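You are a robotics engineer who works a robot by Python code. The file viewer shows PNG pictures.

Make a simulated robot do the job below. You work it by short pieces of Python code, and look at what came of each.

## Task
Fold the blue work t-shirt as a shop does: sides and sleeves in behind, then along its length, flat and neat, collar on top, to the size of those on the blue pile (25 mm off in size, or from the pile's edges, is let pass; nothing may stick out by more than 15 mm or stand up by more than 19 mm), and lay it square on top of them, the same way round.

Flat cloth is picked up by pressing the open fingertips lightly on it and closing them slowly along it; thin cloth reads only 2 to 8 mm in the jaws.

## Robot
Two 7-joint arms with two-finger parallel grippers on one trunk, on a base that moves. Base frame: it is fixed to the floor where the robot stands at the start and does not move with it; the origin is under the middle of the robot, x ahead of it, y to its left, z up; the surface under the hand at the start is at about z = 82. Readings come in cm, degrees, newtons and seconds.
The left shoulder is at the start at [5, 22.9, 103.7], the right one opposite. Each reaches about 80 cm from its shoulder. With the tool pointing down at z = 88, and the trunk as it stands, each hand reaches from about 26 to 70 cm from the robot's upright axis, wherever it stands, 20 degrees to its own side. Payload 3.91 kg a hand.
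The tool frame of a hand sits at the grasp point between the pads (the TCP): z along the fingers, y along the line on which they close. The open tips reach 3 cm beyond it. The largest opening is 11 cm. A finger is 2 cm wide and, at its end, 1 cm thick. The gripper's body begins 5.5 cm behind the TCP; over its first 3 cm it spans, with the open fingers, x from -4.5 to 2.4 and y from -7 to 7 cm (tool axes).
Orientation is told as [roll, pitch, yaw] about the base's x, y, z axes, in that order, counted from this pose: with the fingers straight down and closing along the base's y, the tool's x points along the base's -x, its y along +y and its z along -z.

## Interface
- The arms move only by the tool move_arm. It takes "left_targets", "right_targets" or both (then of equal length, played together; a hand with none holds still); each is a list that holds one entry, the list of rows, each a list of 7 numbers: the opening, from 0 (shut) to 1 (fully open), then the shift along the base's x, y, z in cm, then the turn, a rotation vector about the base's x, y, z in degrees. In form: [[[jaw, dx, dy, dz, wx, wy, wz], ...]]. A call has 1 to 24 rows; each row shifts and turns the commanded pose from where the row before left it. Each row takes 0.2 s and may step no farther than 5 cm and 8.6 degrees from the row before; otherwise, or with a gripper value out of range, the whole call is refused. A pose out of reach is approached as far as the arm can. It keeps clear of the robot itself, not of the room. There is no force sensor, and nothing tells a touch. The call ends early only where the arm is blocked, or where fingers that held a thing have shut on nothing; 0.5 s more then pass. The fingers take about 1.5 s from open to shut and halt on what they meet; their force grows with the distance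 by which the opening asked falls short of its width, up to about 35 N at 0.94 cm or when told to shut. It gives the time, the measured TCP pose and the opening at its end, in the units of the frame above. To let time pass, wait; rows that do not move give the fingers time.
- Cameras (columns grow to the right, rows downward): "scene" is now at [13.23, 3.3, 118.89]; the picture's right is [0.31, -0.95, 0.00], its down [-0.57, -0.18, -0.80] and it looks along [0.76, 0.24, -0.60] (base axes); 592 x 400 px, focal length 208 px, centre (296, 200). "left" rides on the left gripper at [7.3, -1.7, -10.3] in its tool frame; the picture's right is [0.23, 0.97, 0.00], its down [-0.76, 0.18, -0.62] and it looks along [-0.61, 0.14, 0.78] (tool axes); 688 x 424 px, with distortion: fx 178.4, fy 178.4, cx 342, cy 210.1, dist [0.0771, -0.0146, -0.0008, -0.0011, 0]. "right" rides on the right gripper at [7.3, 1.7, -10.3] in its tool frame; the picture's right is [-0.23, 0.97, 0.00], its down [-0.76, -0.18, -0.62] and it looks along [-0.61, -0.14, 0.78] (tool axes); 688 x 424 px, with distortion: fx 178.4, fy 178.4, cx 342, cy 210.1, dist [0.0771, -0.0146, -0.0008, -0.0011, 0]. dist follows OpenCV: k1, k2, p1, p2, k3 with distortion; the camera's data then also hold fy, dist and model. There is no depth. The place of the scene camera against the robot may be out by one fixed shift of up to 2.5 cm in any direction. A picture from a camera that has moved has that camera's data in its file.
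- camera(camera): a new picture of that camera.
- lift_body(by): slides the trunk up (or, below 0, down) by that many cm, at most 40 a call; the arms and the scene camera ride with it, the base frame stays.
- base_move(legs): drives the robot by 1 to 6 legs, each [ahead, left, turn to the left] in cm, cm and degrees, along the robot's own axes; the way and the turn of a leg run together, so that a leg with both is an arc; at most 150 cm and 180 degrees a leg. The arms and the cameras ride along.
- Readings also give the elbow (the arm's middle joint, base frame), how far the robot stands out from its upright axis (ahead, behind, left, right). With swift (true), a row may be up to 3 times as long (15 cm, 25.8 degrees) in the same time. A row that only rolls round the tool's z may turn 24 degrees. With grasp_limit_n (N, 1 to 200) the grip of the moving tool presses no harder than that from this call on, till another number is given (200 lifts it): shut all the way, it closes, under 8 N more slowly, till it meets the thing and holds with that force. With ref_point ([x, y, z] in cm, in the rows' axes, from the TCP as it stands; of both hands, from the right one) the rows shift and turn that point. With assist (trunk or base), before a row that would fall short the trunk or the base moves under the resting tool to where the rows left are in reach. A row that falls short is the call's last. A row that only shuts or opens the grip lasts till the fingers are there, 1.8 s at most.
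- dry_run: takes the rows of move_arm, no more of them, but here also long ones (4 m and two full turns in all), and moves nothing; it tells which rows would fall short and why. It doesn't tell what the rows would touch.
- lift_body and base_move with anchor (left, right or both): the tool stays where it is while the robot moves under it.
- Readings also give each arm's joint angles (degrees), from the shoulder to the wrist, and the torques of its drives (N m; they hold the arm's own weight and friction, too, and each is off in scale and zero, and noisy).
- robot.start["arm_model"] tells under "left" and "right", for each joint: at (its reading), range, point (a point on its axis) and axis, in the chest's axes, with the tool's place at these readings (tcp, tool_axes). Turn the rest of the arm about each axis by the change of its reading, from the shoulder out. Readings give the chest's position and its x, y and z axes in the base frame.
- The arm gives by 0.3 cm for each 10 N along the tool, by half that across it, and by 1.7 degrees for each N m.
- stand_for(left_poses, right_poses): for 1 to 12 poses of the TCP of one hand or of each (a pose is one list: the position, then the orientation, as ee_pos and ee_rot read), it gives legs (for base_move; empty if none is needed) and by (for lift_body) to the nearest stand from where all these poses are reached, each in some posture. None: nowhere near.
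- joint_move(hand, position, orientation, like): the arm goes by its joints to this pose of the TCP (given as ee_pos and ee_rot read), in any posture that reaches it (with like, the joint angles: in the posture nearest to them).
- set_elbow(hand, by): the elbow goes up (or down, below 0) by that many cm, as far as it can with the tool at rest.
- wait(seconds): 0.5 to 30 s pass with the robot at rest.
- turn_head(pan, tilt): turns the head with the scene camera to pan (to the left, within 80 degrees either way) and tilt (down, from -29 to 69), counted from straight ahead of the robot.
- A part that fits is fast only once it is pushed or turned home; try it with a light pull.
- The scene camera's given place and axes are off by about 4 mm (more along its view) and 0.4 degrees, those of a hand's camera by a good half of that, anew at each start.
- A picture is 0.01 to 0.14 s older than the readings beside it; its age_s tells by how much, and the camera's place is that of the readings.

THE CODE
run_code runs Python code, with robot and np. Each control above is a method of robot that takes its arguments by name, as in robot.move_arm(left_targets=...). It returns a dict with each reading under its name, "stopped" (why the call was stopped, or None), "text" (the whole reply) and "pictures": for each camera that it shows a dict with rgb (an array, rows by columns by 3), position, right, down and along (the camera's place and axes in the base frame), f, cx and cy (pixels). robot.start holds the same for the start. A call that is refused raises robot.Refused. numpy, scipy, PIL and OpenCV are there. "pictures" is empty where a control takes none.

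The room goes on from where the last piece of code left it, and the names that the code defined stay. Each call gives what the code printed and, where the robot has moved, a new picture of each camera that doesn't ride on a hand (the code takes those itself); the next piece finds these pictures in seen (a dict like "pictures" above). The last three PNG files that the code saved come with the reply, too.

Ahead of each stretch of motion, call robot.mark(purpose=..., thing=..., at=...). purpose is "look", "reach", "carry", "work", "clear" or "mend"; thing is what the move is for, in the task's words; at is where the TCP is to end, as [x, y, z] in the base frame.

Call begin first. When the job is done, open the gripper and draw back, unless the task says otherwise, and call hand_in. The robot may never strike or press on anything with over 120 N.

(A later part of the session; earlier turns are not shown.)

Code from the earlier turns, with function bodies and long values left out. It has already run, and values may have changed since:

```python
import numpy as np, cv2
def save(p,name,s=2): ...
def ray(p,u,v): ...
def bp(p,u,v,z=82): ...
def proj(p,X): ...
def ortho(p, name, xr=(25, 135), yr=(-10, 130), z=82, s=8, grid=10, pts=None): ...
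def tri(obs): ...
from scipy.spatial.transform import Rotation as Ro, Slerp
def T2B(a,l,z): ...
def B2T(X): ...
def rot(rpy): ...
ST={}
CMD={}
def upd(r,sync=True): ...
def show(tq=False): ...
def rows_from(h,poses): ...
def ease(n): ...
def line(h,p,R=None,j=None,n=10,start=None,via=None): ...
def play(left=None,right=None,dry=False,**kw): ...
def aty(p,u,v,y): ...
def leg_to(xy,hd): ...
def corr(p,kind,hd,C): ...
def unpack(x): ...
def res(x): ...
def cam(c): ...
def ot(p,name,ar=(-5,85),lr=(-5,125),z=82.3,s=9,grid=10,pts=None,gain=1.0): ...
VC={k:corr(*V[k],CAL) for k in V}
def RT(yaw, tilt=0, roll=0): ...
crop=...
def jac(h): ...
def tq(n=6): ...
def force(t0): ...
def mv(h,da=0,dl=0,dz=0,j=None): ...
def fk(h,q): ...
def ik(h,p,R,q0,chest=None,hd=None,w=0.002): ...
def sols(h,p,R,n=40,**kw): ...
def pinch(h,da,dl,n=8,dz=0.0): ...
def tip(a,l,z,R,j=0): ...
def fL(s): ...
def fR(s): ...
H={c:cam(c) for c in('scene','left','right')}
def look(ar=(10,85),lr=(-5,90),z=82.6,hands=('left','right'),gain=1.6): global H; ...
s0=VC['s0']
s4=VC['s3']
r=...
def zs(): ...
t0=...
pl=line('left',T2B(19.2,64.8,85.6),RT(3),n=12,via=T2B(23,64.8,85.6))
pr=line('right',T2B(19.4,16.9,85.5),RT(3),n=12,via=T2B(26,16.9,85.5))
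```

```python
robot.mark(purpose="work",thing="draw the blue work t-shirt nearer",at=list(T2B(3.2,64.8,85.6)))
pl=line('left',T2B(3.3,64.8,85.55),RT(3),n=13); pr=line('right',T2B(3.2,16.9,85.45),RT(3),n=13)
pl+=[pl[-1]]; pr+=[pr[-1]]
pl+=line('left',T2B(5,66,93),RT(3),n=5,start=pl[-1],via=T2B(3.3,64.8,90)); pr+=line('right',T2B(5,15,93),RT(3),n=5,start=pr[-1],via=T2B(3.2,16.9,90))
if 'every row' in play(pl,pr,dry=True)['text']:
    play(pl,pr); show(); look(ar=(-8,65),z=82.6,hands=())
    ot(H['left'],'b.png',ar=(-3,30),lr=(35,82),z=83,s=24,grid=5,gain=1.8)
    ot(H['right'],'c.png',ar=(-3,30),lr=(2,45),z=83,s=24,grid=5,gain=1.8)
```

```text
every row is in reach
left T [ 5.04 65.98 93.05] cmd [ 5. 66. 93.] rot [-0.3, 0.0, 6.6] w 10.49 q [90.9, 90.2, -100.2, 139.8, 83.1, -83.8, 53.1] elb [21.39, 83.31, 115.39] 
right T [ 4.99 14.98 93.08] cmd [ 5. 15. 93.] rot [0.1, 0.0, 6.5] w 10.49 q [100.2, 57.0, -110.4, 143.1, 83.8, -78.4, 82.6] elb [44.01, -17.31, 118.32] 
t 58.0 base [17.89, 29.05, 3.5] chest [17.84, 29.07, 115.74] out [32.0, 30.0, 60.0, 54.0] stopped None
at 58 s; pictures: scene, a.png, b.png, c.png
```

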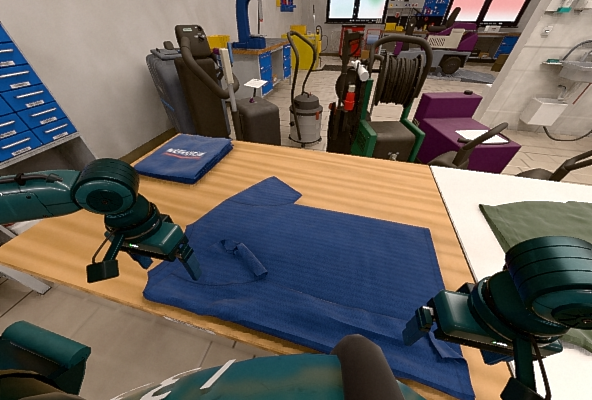

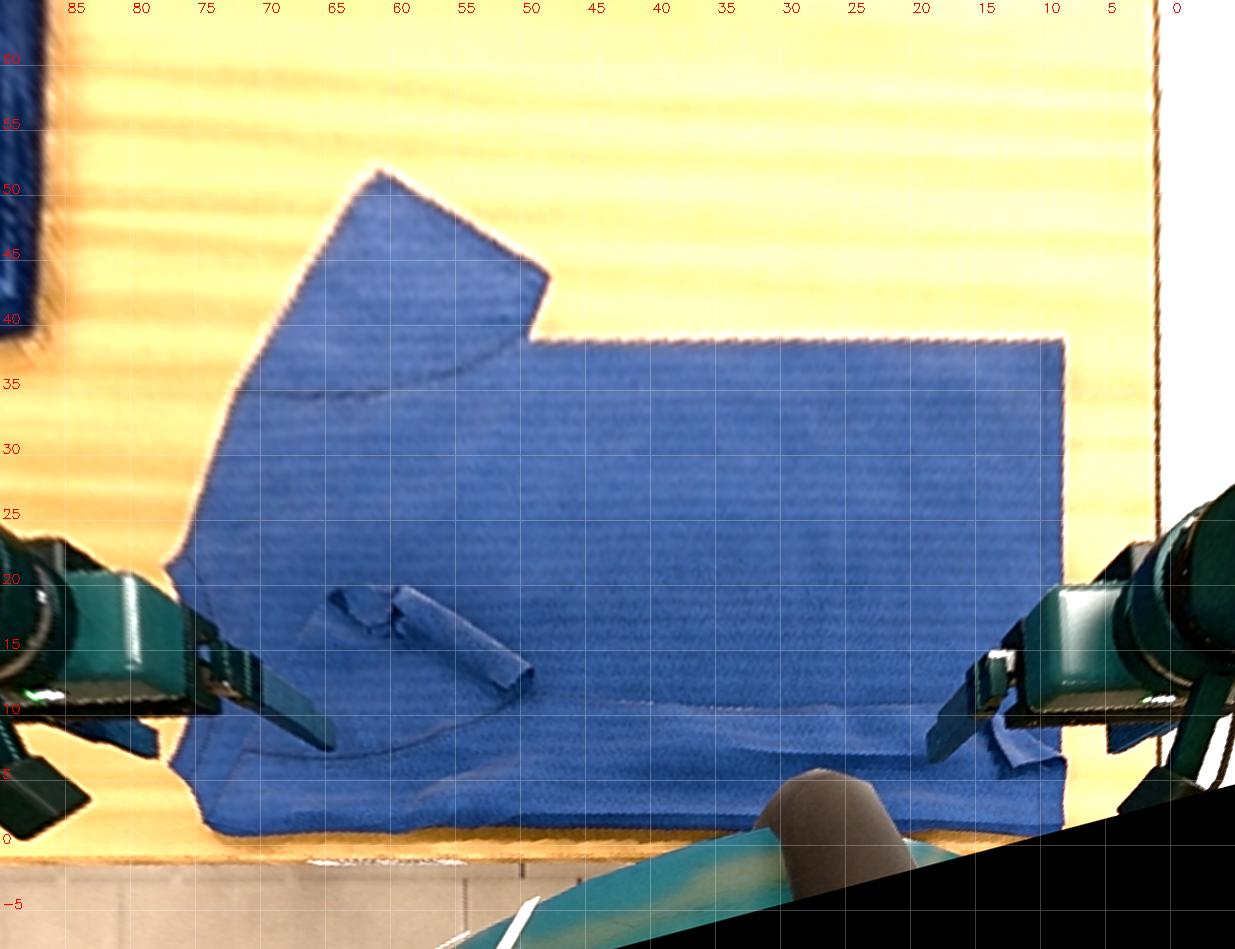

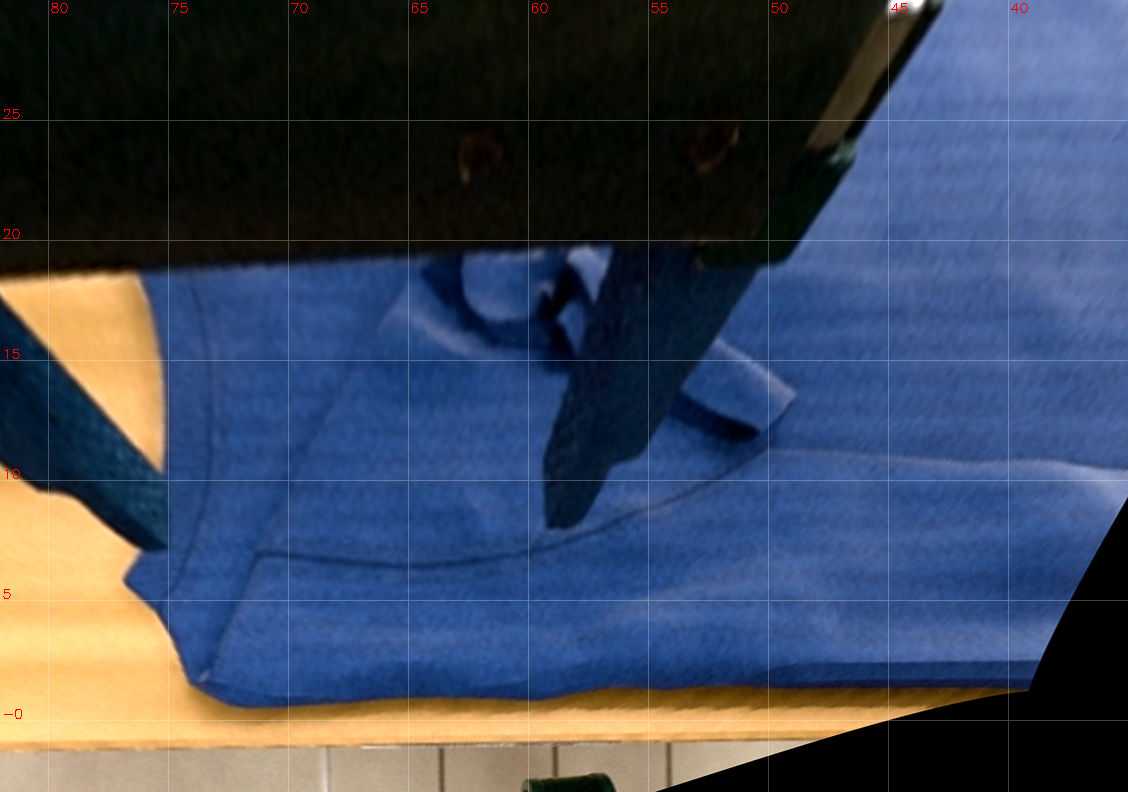

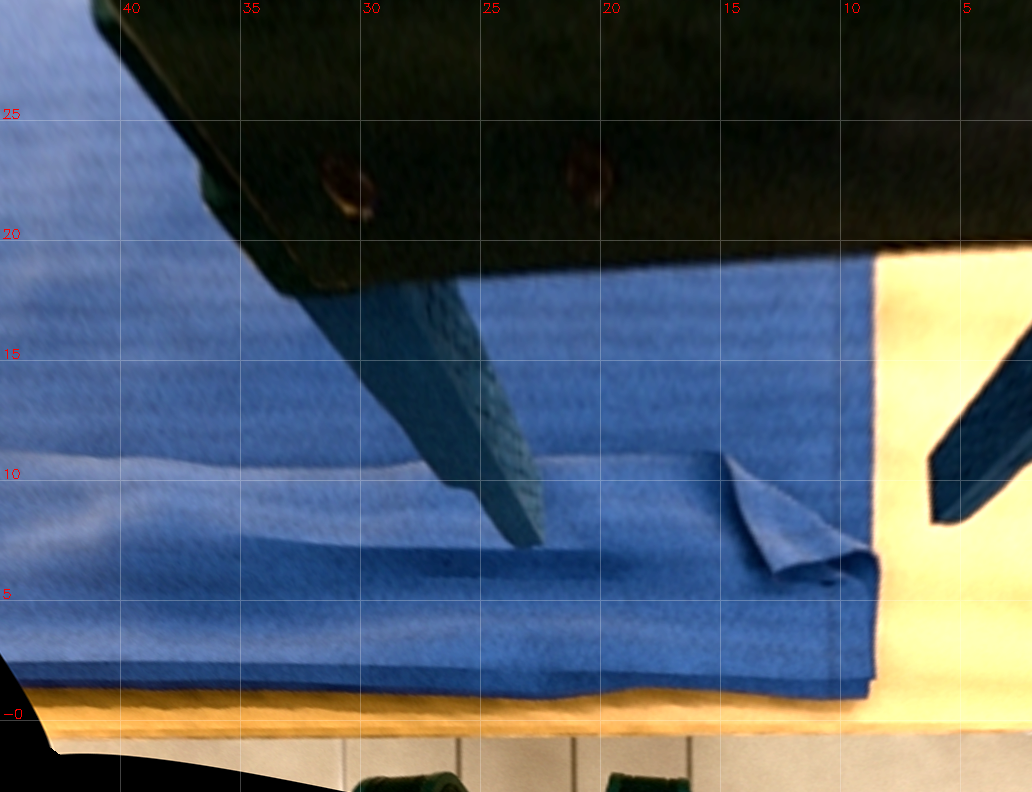

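```python
def Rdir(u,yaw,tilt):  # fingers lean toward direction u (table frame) by tilt
    ax=np.array([u[1],-u[0],0.]); return rot([0,0,3.4])*Ro.from_rotvec(ax*tilt,degrees=True)*rot([0,0,yaw])
def spread(c,u,yaw,z,w0=0.6,w1=11,n=10,tilt=1.5):
    u=np.array(u,float)/np.linalg.norm(u); R=Rdir(u,yaw,tilt); out=[]
    for w in np.linspace(w0,w1,n+1):
        q=np.array(c)+u*(w-w0)/2
        out.append((T2B(*q,z+(w-w0)/2*np.sin(np.radians(tilt))),R,w/11))
    return out
print(Rdir([1,0],0,10).apply([0,0,-1]))
sL=spread((13.2,61.3),(1,0),-90,85.65); sR=spread((4.2,14.1),(0.83,-0.55),56.5,85.6,w1=9.8)
robot.mark(purpose="mend",thing="turned-back sleeve tip and hem corner of the blue work t-shirt",at=list(sL[-1][0]))
up=np.array([0,0,1.])
pl=line('left',sL[0][0]+up*0.9,sL[0][1],sL[0][2],n=16,via=sL[0][0]+up*7)+[(sL[0][0]+up*.4,*sL[0][1:]),sL[0]]
pr=line('right',sR[0][0]+up*0.9,sR[0][1],sR[0][2],n=16,via=sR[0][0]+up*6)+[(sR[0][0]+up*.4,*sR[0][1:]),sR[0]]
if 'every row' in play(pl,pr,dry=True)['text']:
    play(pl,pr); print(zs()); show()
    H={c:cam(c) for c in('left','right')}; crop(H['left'],'left.png',s=4); crop(H['right'],'right.png',s=4)
```

```text
[ 0.17334253  0.01029844 -0.98480775]
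every row is in reach
[(85.77, 85.65), (85.74, 85.6)]
left T [13.32 61.27 85.77] cmd [13.2  61.3  85.65] rot [1.1, 0.1, -86.6] w 0.59 q [87.4, 66.9, -109.6, 122.8, 75.7, -71.7, -31.5] elb [33.6, 80.81, 114.41] 
right T [ 4.23 14.09 85.74] cmd [ 4.2 14.1 85.6] rot [-1.4, 0.2, 60.0] w 0.54 q [91.7, 55.3, -121.0, 140.8, 65.8, -71.9, 33.0] elb [44.81, -16.8, 115.2] 
t 62.5 base [17.89, 29.05, 3.5] chest [17.82, 29.07, 115.69] out [41.0, 30.0, 57.0, 54.0] stopped None
at 62 s; pictures: scene, left.png, right.png
```

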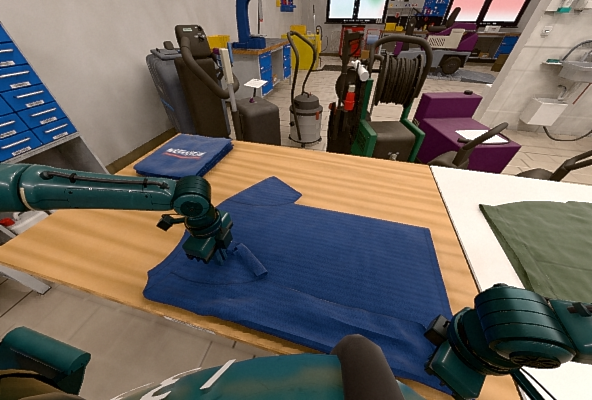

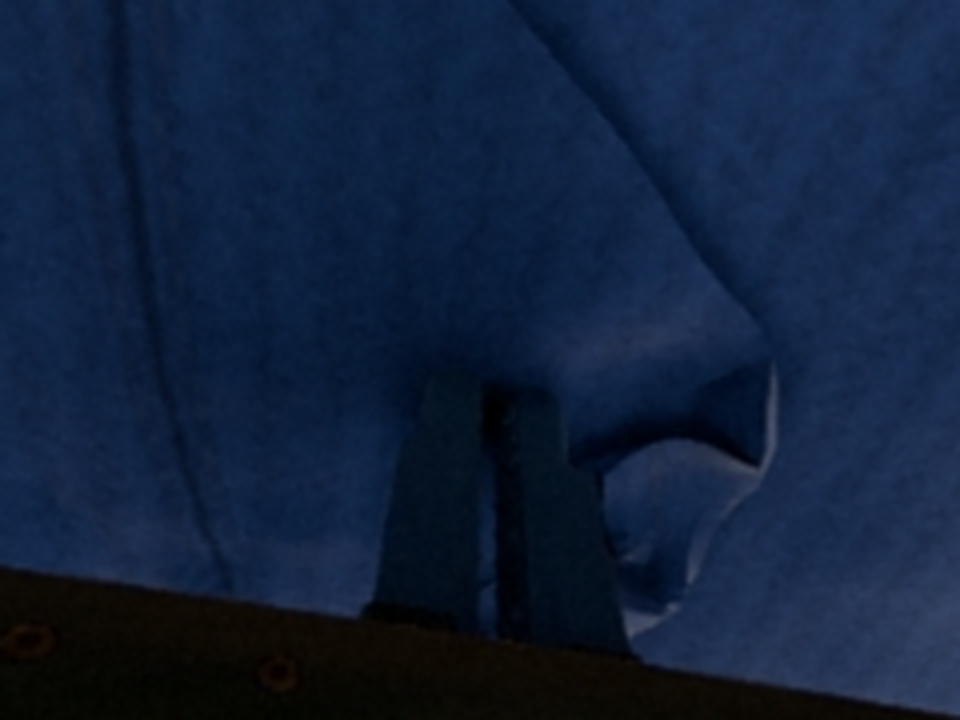

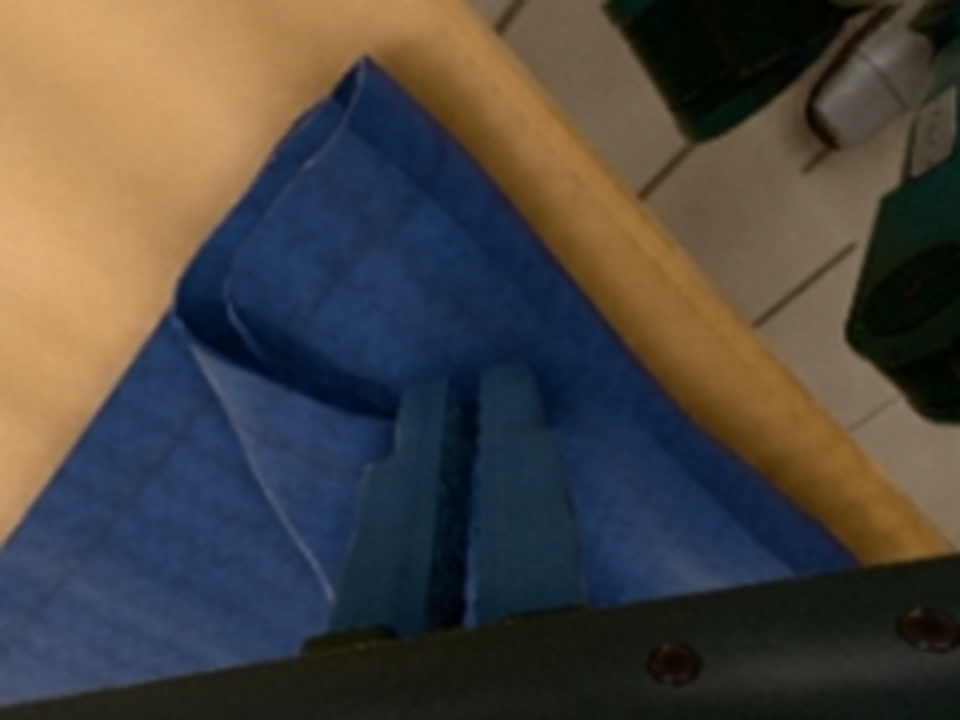

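```python
sL=spread((13.2,61.0),(1,0),-90,85.58); sR=spread((4.2,14.1),(0.83,-0.55),56.5,85.55,w1=9.8)
play(sL[1:],sR[1:]); print(zs())
H={c:cam(c) for c in('scene','left','right')}
def cropg(p,name,box=(200,60,480,260),s=4,g=1.8):
    q=dict(p); q['rgb']=np.clip(p['rgb']*float(g),0,255); crop(q,name,box,s)
cropg(H['left'],'left.png'); cropg(H['right'],'right.png',g=1.3); ot(H['scene'],'a.png',ar=(-8,55),lr=(-5,90),z=82.7,s=13,grid=5,gain=1.6);
```

```text
[(85.81, 85.72), (85.8, 85.67)]
at 65 s; pictures: scene, left.png, right.png, a.png
```

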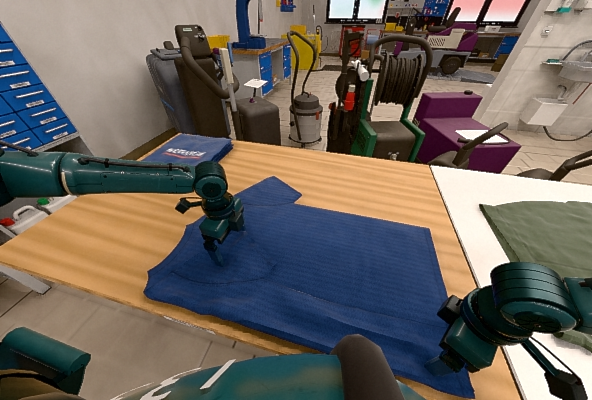

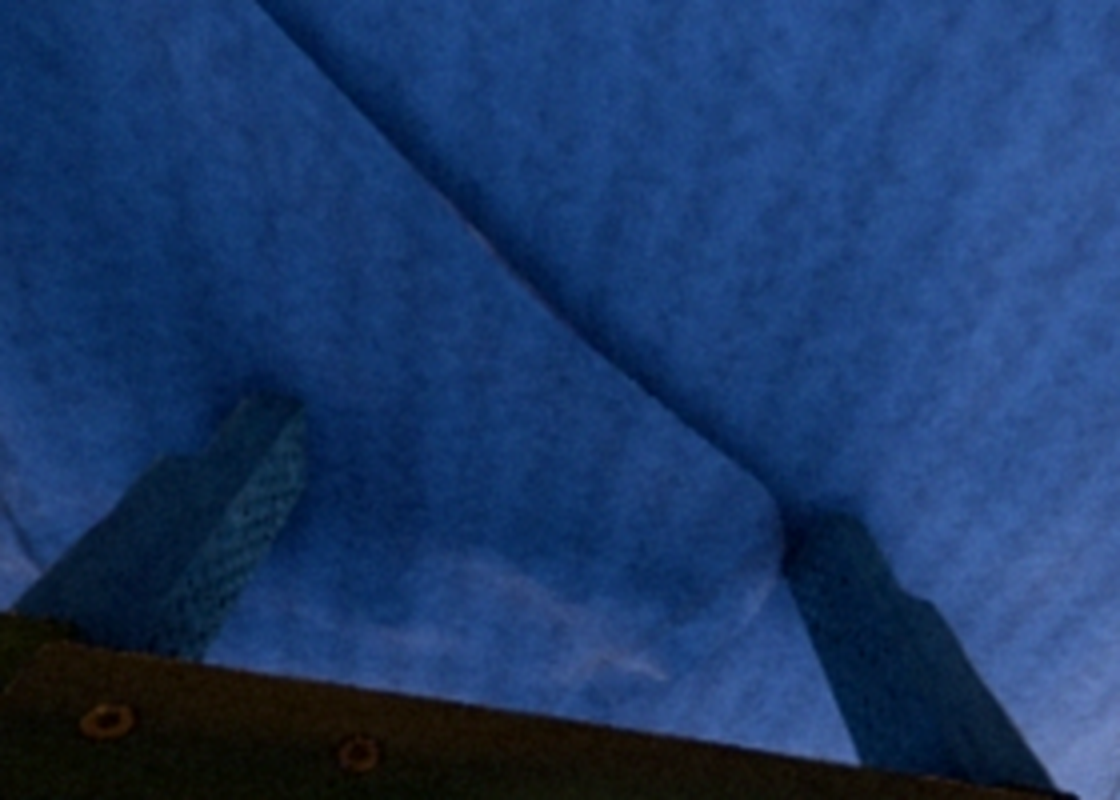

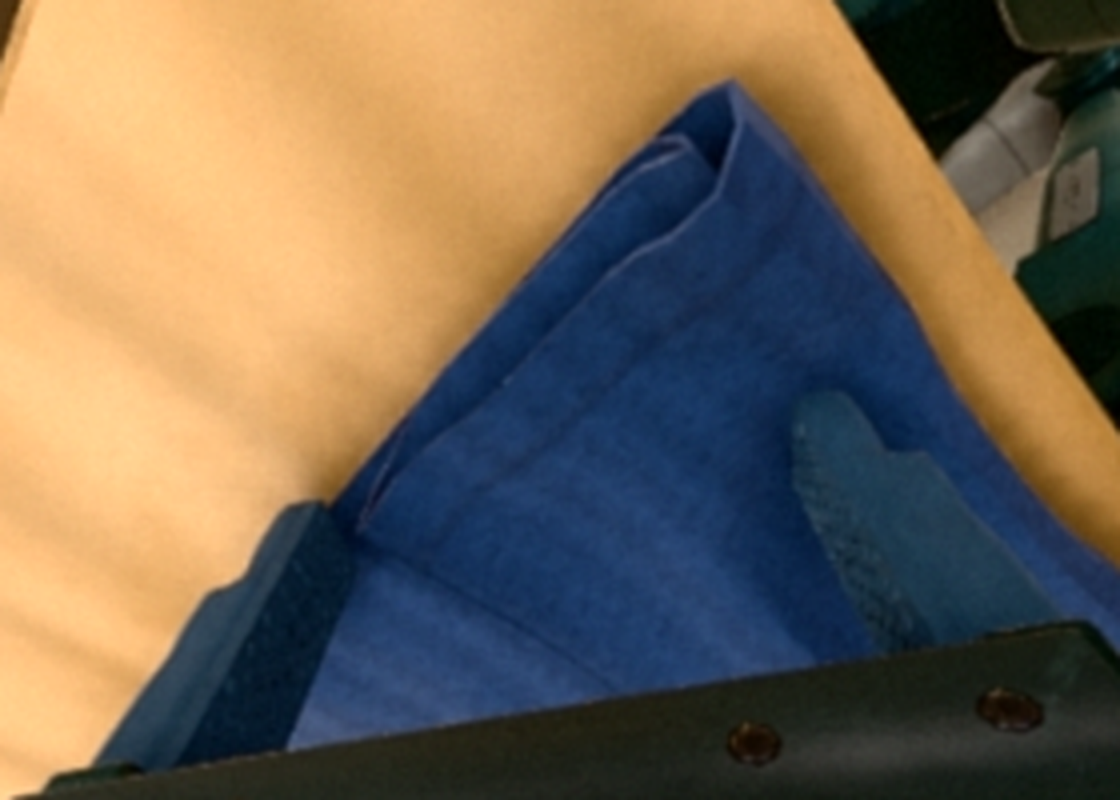

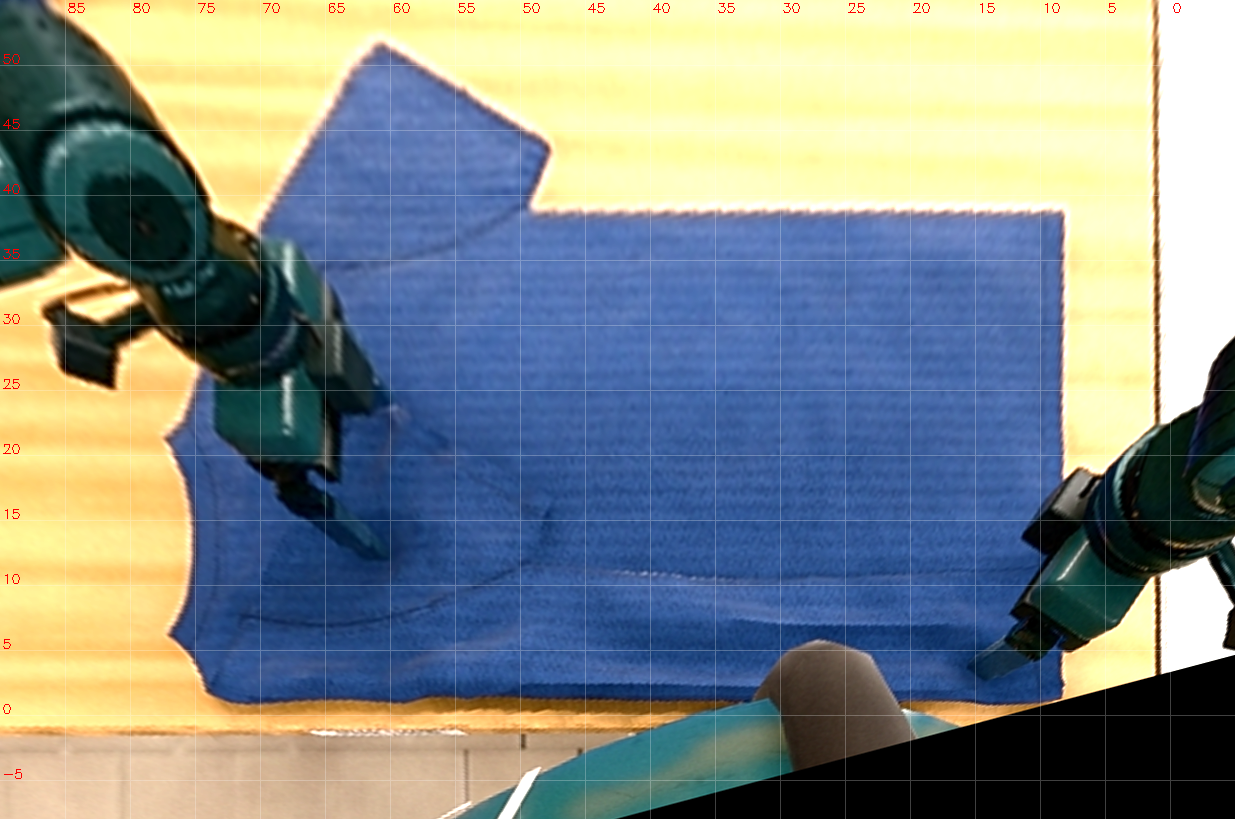

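```python
sR=spread((3.9,27),(1,0),90,85.55,w1=9.0,n=8)
robot.mark(purpose="mend",thing="wave in the folded flap of the blue work t-shirt",at=list(sR[-1][0]))
m=(T2B(6,21,90.5),RT(73),0.4)
pr=line('right',m[0],m[1],m[2],n=5,via=CMD['right'][0]+up*4.5)
pr+=line('right',sR[0][0]+up*0.7,sR[0][1],sR[0][2],n=5,start=m,via=sR[0][0]+up*5)+[sR[0]]+sR[1:]
pr+=line('right',T2B(14,24,94),RT(80),0.75,n=5,start=pr[-1],via=pr[-1][0]+up*6)
pl=line('left',T2B(30,64,97),RT(-90),0.35,n=len(pr),via=CMD['left'][0]+up*12)
pl=[(p,R,1.0 if i<3 else 1.0-0.65*(i-2)/(len(pl)-3)) for i,(p,R,j) in enumerate(pl)]
if 'every row' in play(pl,pr,dry=True)['text']:
    play(pl,pr); show(); look(ar=(-8,65),z=82.6,hands=('right',))
for a0,l0,hd,cz in[(-15,28,-8,115.7),(-16,27,-10,115.7),(-15,24,-8,115.7),(-16,22,-12,115.7),(-15,30,0,112),(-17,20,-15,115.7)]:
    ch=T2B(a0,l0,cz); o=[]
    for h,p,R in[('left',T2B(48.4,61,85.4),RT(-90)),('left',T2B(28,61,98),RT(-90)),('left',T2B(10,61,87),RT(-90)),('right',T2B(36,11,85.4),RT(45)),('right',T2B(21,12,87),RT(135))]:
        q,e,el=ik(h,p,R,np.array(ST[h+'_joint angles']),chest=ch,hd=hd+3.4); o.append((round(e,1),round(q[3])))
    print(a0,l0,hd,cz,o)
```

```text
every row is in reach
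left T [30.09 64.02 97.  ] cmd [30. 64. 97.] rot [-0.2, 0.0, -86.7] w 3.87 q [97.3, 49.2, -100.5, 83.3, 95.4, -85.8, -56.8] elb [41.71, 75.69, 118.11] 
right T [13.98 24.01 94.14] cmd [14. 24. 94.] rot [-0.1, -0.1, 83.5] w 8.24 q [102.0, 33.5, -108.1, 119.6, 93.2, -75.1, 4.1] elb [51.59, -7.38, 120.71] 
t 70.2 base [17.89, 29.05, 3.5] chest [17.86, 29.1, 115.68] out [58.0, 30.0, 52.0, 45.0] stopped None
-15 28 -8 115.7 [(np.float64(0.0), 47), (np.float64(0.0), 114), (np.float64(0.3), 144), (np.float64(0.0), 75), (np.float64(0.0), 115)]
-16 27 -10 115.7 [(np.float64(0.0), 45), (np.float64(0.0), 113), (np.float64(0.0), 143), (np.float64(0.0), 68), (np.float64(0.0), 110)]
-15 24 -8 115.7 [(np.float64(0.0), 42), (np.float64(0.0), 111), (np.float64(0.0), 140), (np.float64(0.0), 72), (np.float64(0.0), 112)]
-16 22 -12 115.7 [(np.float64(0.0), 40), (np.float64(0.0), 109), (np.float64(0.0), 137), (np.float64(0.0), 61), (np.float64(0.0), 105)]
-15 30 0 112 [(np.float64(0.0), 35), (np.float64(0.0), 108), (np.float64(0.2), 144), (np.float64(0.0), 88), (np.float64(0.0), 124)]
-17 20 -15 115.7 [(np.float64(0.0), 35), (np.float64(0.0), 106), (np.float64(0.0), 134), (np.float64(0.0), 49), (np.float64(0.0), 98)]
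at 70 s; pictures: scene, a.png, right.png
```

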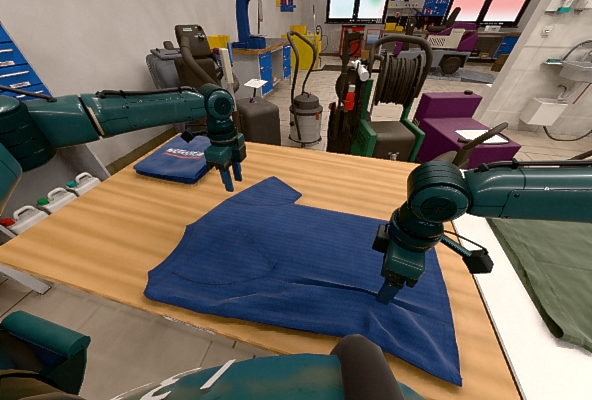

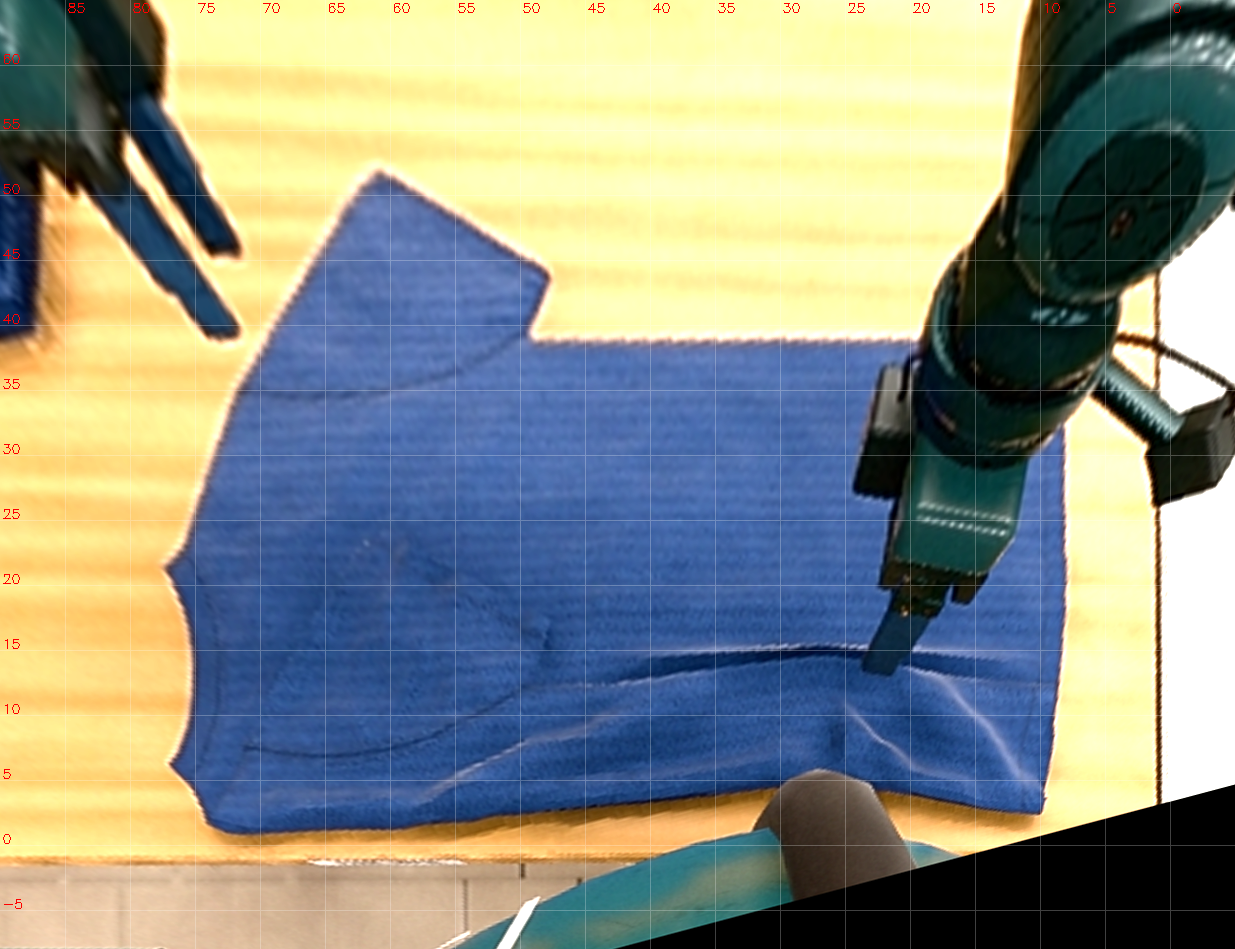

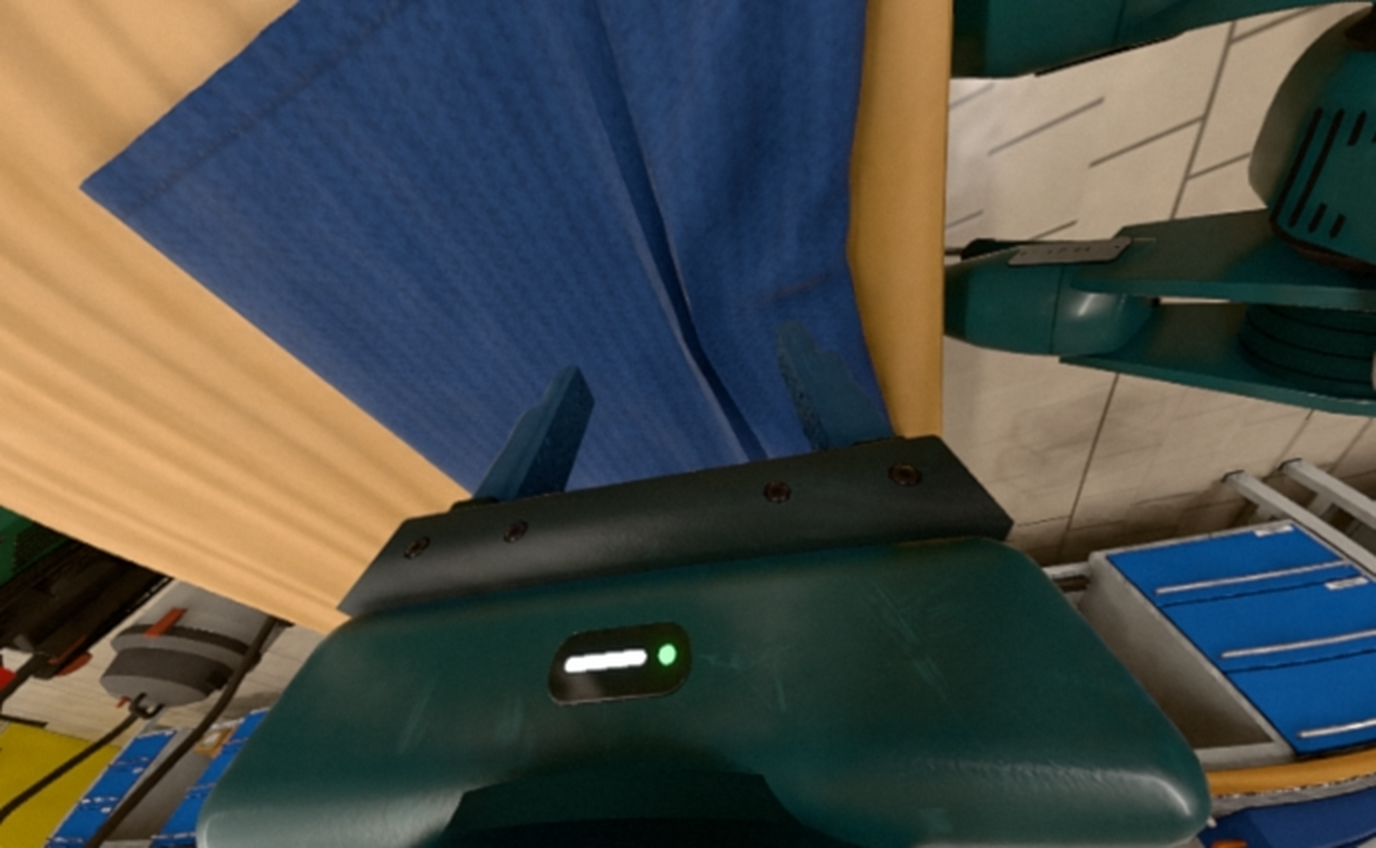

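```python
robot.mark(purpose="mend",thing="ridge in the blue work t-shirt",at=list(T2B(3.3,25.5,85.5)))
pr=line('right',T2B(6.7,26,86.4),RT(0),1.0,n=14,via=T2B(7,26,94))+[(T2B(6.7,26,85.9),RT(0),1.0),(T2B(6.7,26,85.5),RT(0),1.0)]
pd=line('right',T2B(3.3,25.7,85.5),RT(0),1.0,n=6,start=pr[-1])
if 'every row' in play(None,pr+pd,dry=True)['text']:
    play(None,pr+pd); print(zs()); look(ar=(-8,65),z=82.6,hands=('right',))
```

```text
every row is in reach
[(96.96, 97.0), (85.69, 85.5)]
at 75 s; pictures: scene, a.png, right.png
```

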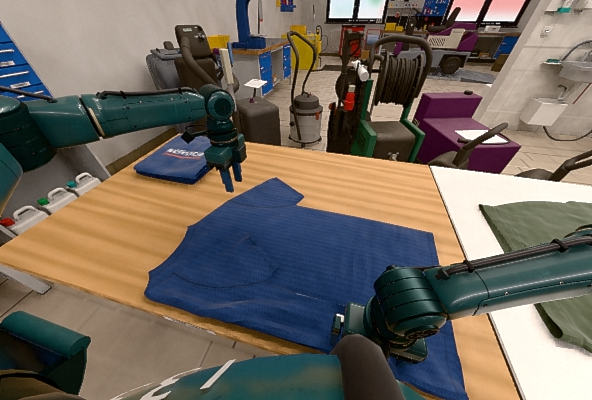

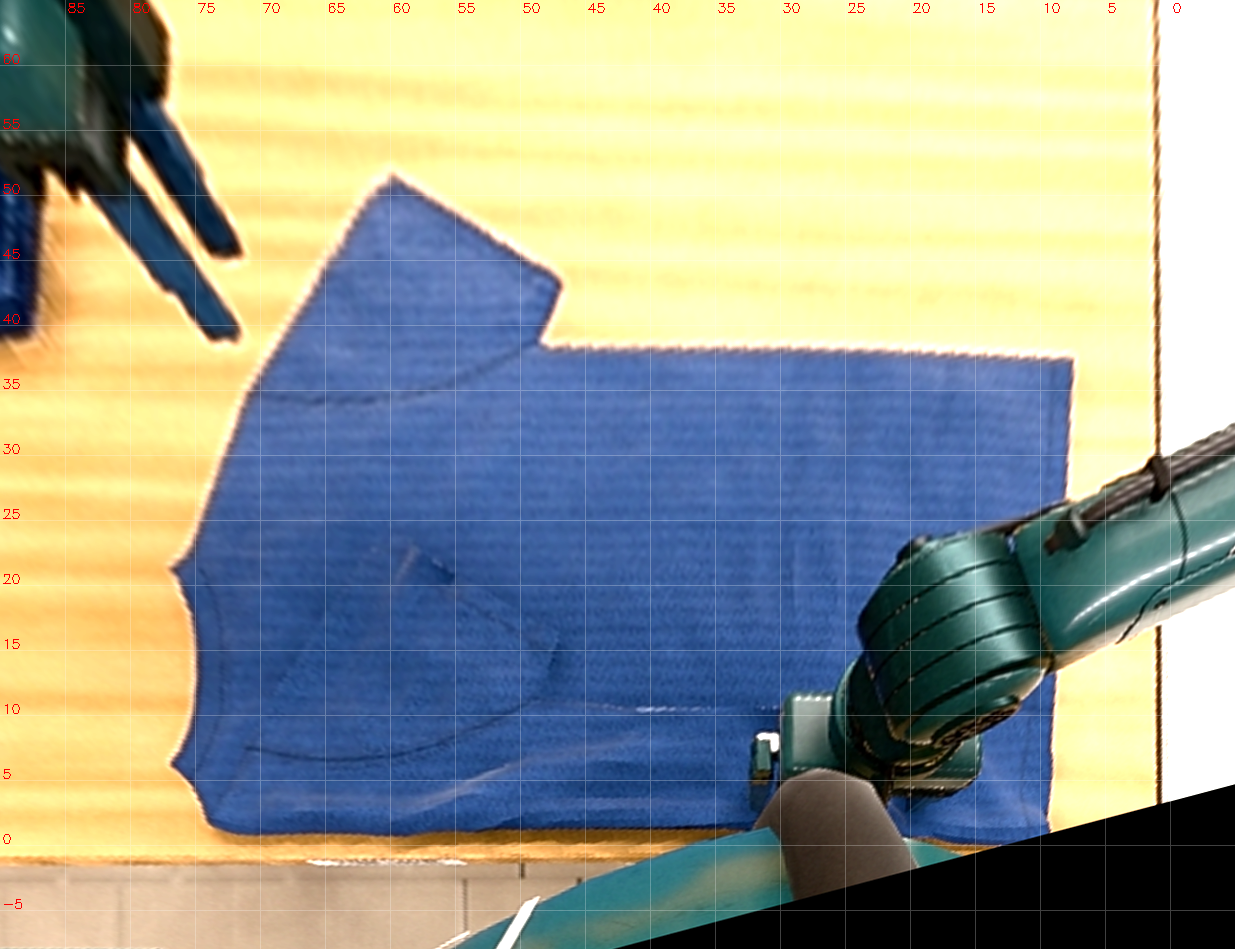

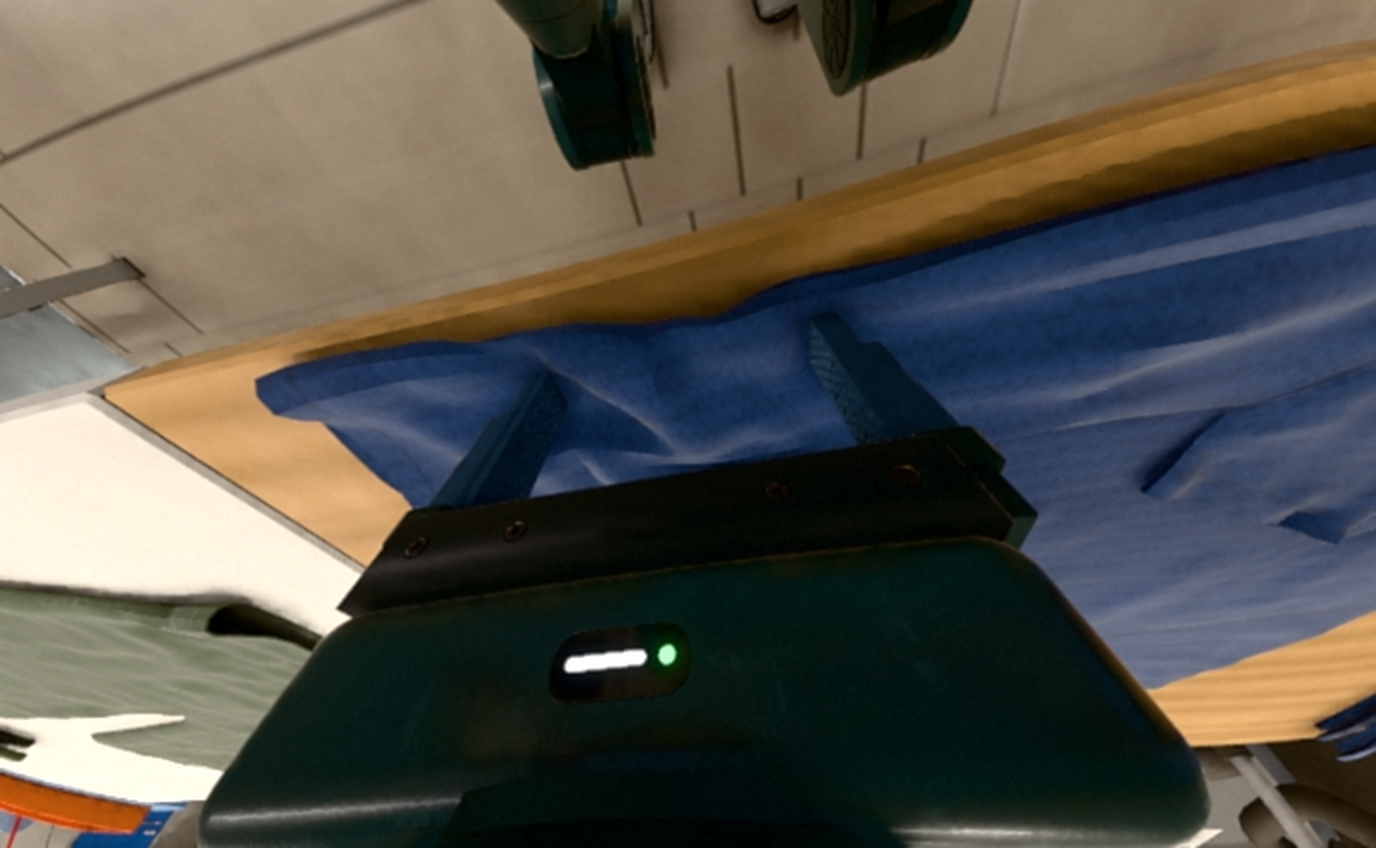

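```python
robot.mark(purpose="reach",thing="far sleeve tip and hem corner of the blue work t-shirt",at=list(T2B(48,60,88)))
play(None,line('right',T2B(26,24,95),RT(50),0.35,n=10,via=CMD['right'][0]+up*12)[:10])
lg=leg_to(T2B(-15.7,25,0),3.4-9); print(lg)
upd(robot.base_move(legs=[lg])); show(); print(B2T(ST['robot x, y, heading']))
look(ar=(-8,65),z=82.4)
```

```text
[7.412270057088303, -8.099296454382083, -9.099999999999994]
left T [41.1  46.55 96.97] cmd [41.1  46.55 96.97] rot [-0.1, 0.1, -96.1] w 3.87 q [97.2, 49.2, -100.6, 83.4, 95.3, -85.6, -56.7] elb [56.19, 63.18, 118.19] 
right T [30.47  7.71 95.03] cmd [30.47  7.71 95.03] rot [0.1, -0.1, 43.7] w 3.89 q [98.7, 26.9, -105.0, 91.6, 97.6, -78.7, 13.3] elb [54.6, -17.39, 119.61] 
t 78.9 base [24.96, 21.47, -6.0] chest [25.13, 21.04, 115.8] out [58.0, 30.0, 52.0, 42.0] stopped None
[-15.84639038  25.65494907  -6.        ]
at 79 s; pictures: scene, a.png, left.png, right.png
```

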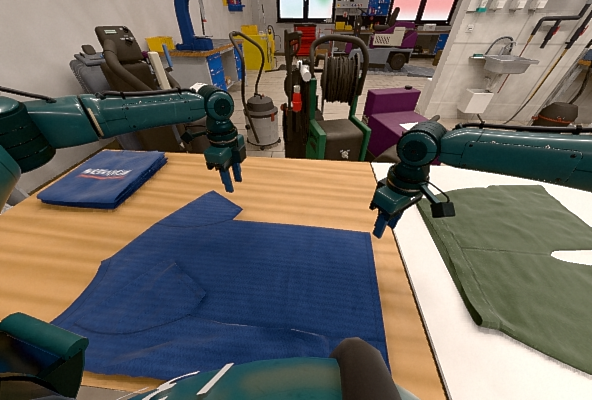

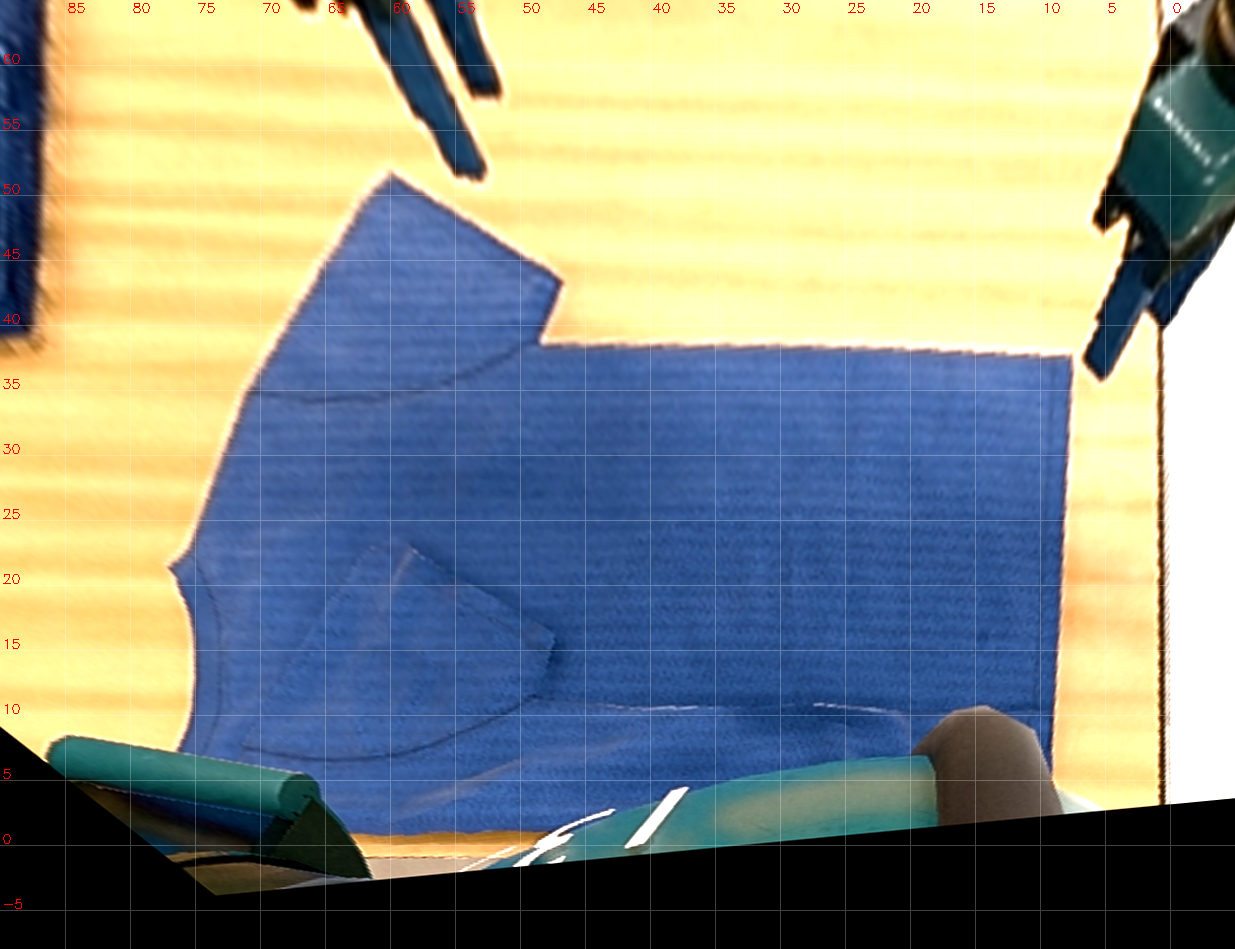

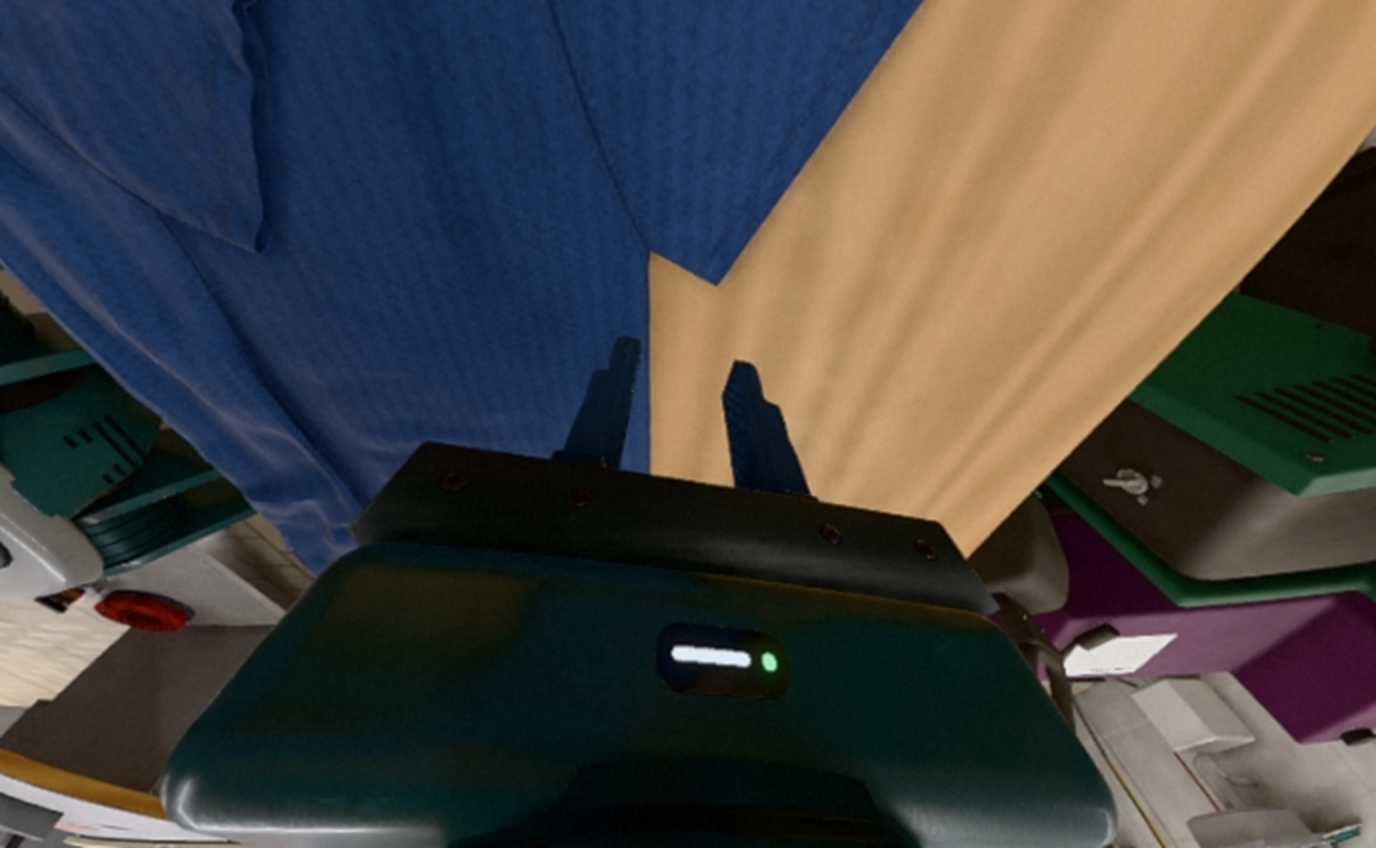

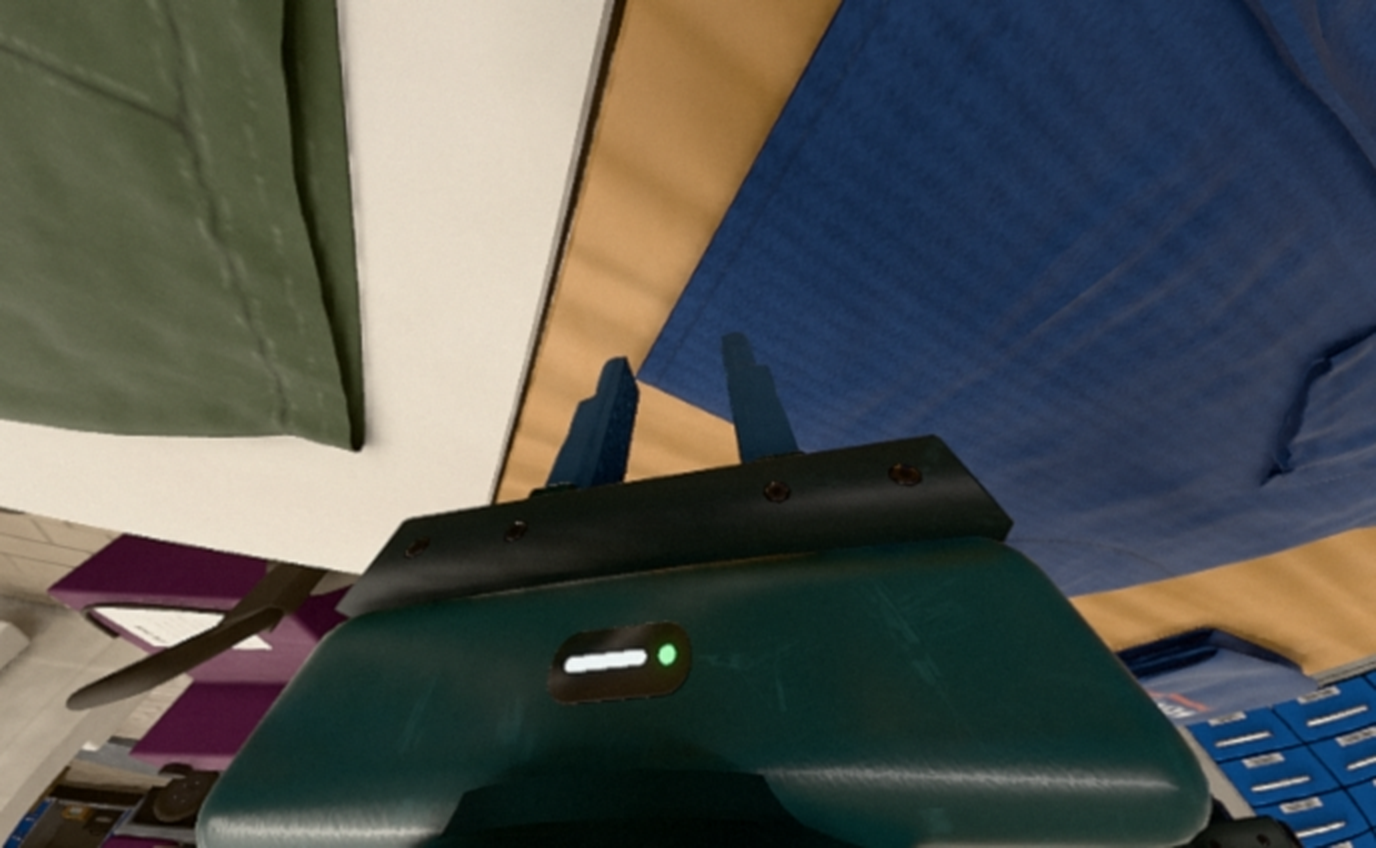

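```python
print(B2T(bp(H['right'],319,189,82.4)))
pl=line('left',T2B(48.1,59.5,86.0),RT(-90),0.35,n=10,via=T2B(47.5,58.5,94)); pr=line('right',T2B(34.9,10.1,86.0),RT(48),0.35,n=10,via=T2B(34.6,10,92))
r=robot.dry_run(left_targets=[rows_from('left',pl+[tip(38,59.5,92,RT(-90)),tip(27,59.5,94,RT(-90)),tip(10,59.5,84,RT(-90))])],right_targets=[rows_from('right',pr+[tip(30,11,87,RT(70)),tip(26,11.5,88,RT(90)),tip(20,12,84,RT(135))])]); print(r['text'])
if 'every row' in r['text']:
    play(pl,pr); t0=tq()
    H={c:cam(c) for c in('left','right')}; crop(H['left'],'left.png',s=4); crop(H['right'],'right.png',s=4); show()
```

```text
[37.80050868  8.08167206 82.4       ]
every row is in reach
left T [48.07 59.52 85.98] cmd [48.1 59.5 86. ] rot [0.1, -0.1, -86.7] w 3.87 q [83.0, 44.5, -101.2, 47.1, 97.5, -74.7, -78.7] elb [57.7, 61.1, 112.61] 
right T [34.98 10.01 86.01] cmd [34.9 10.1 86. ] rot [0.1, 0.0, 51.4] w 3.89 q [87.5, 16.3, -106.9, 73.5, 92.9, -72.5, -0.2] elb [57.12, -12.2, 113.92] 
t 81.6 base [24.99, 21.44, -6.0] chest [25.14, 21.03, 115.81] out [63.0, 30.0, 54.0, 37.0] stopped None
at 82 s; pictures: scene, left.png, right.png
```

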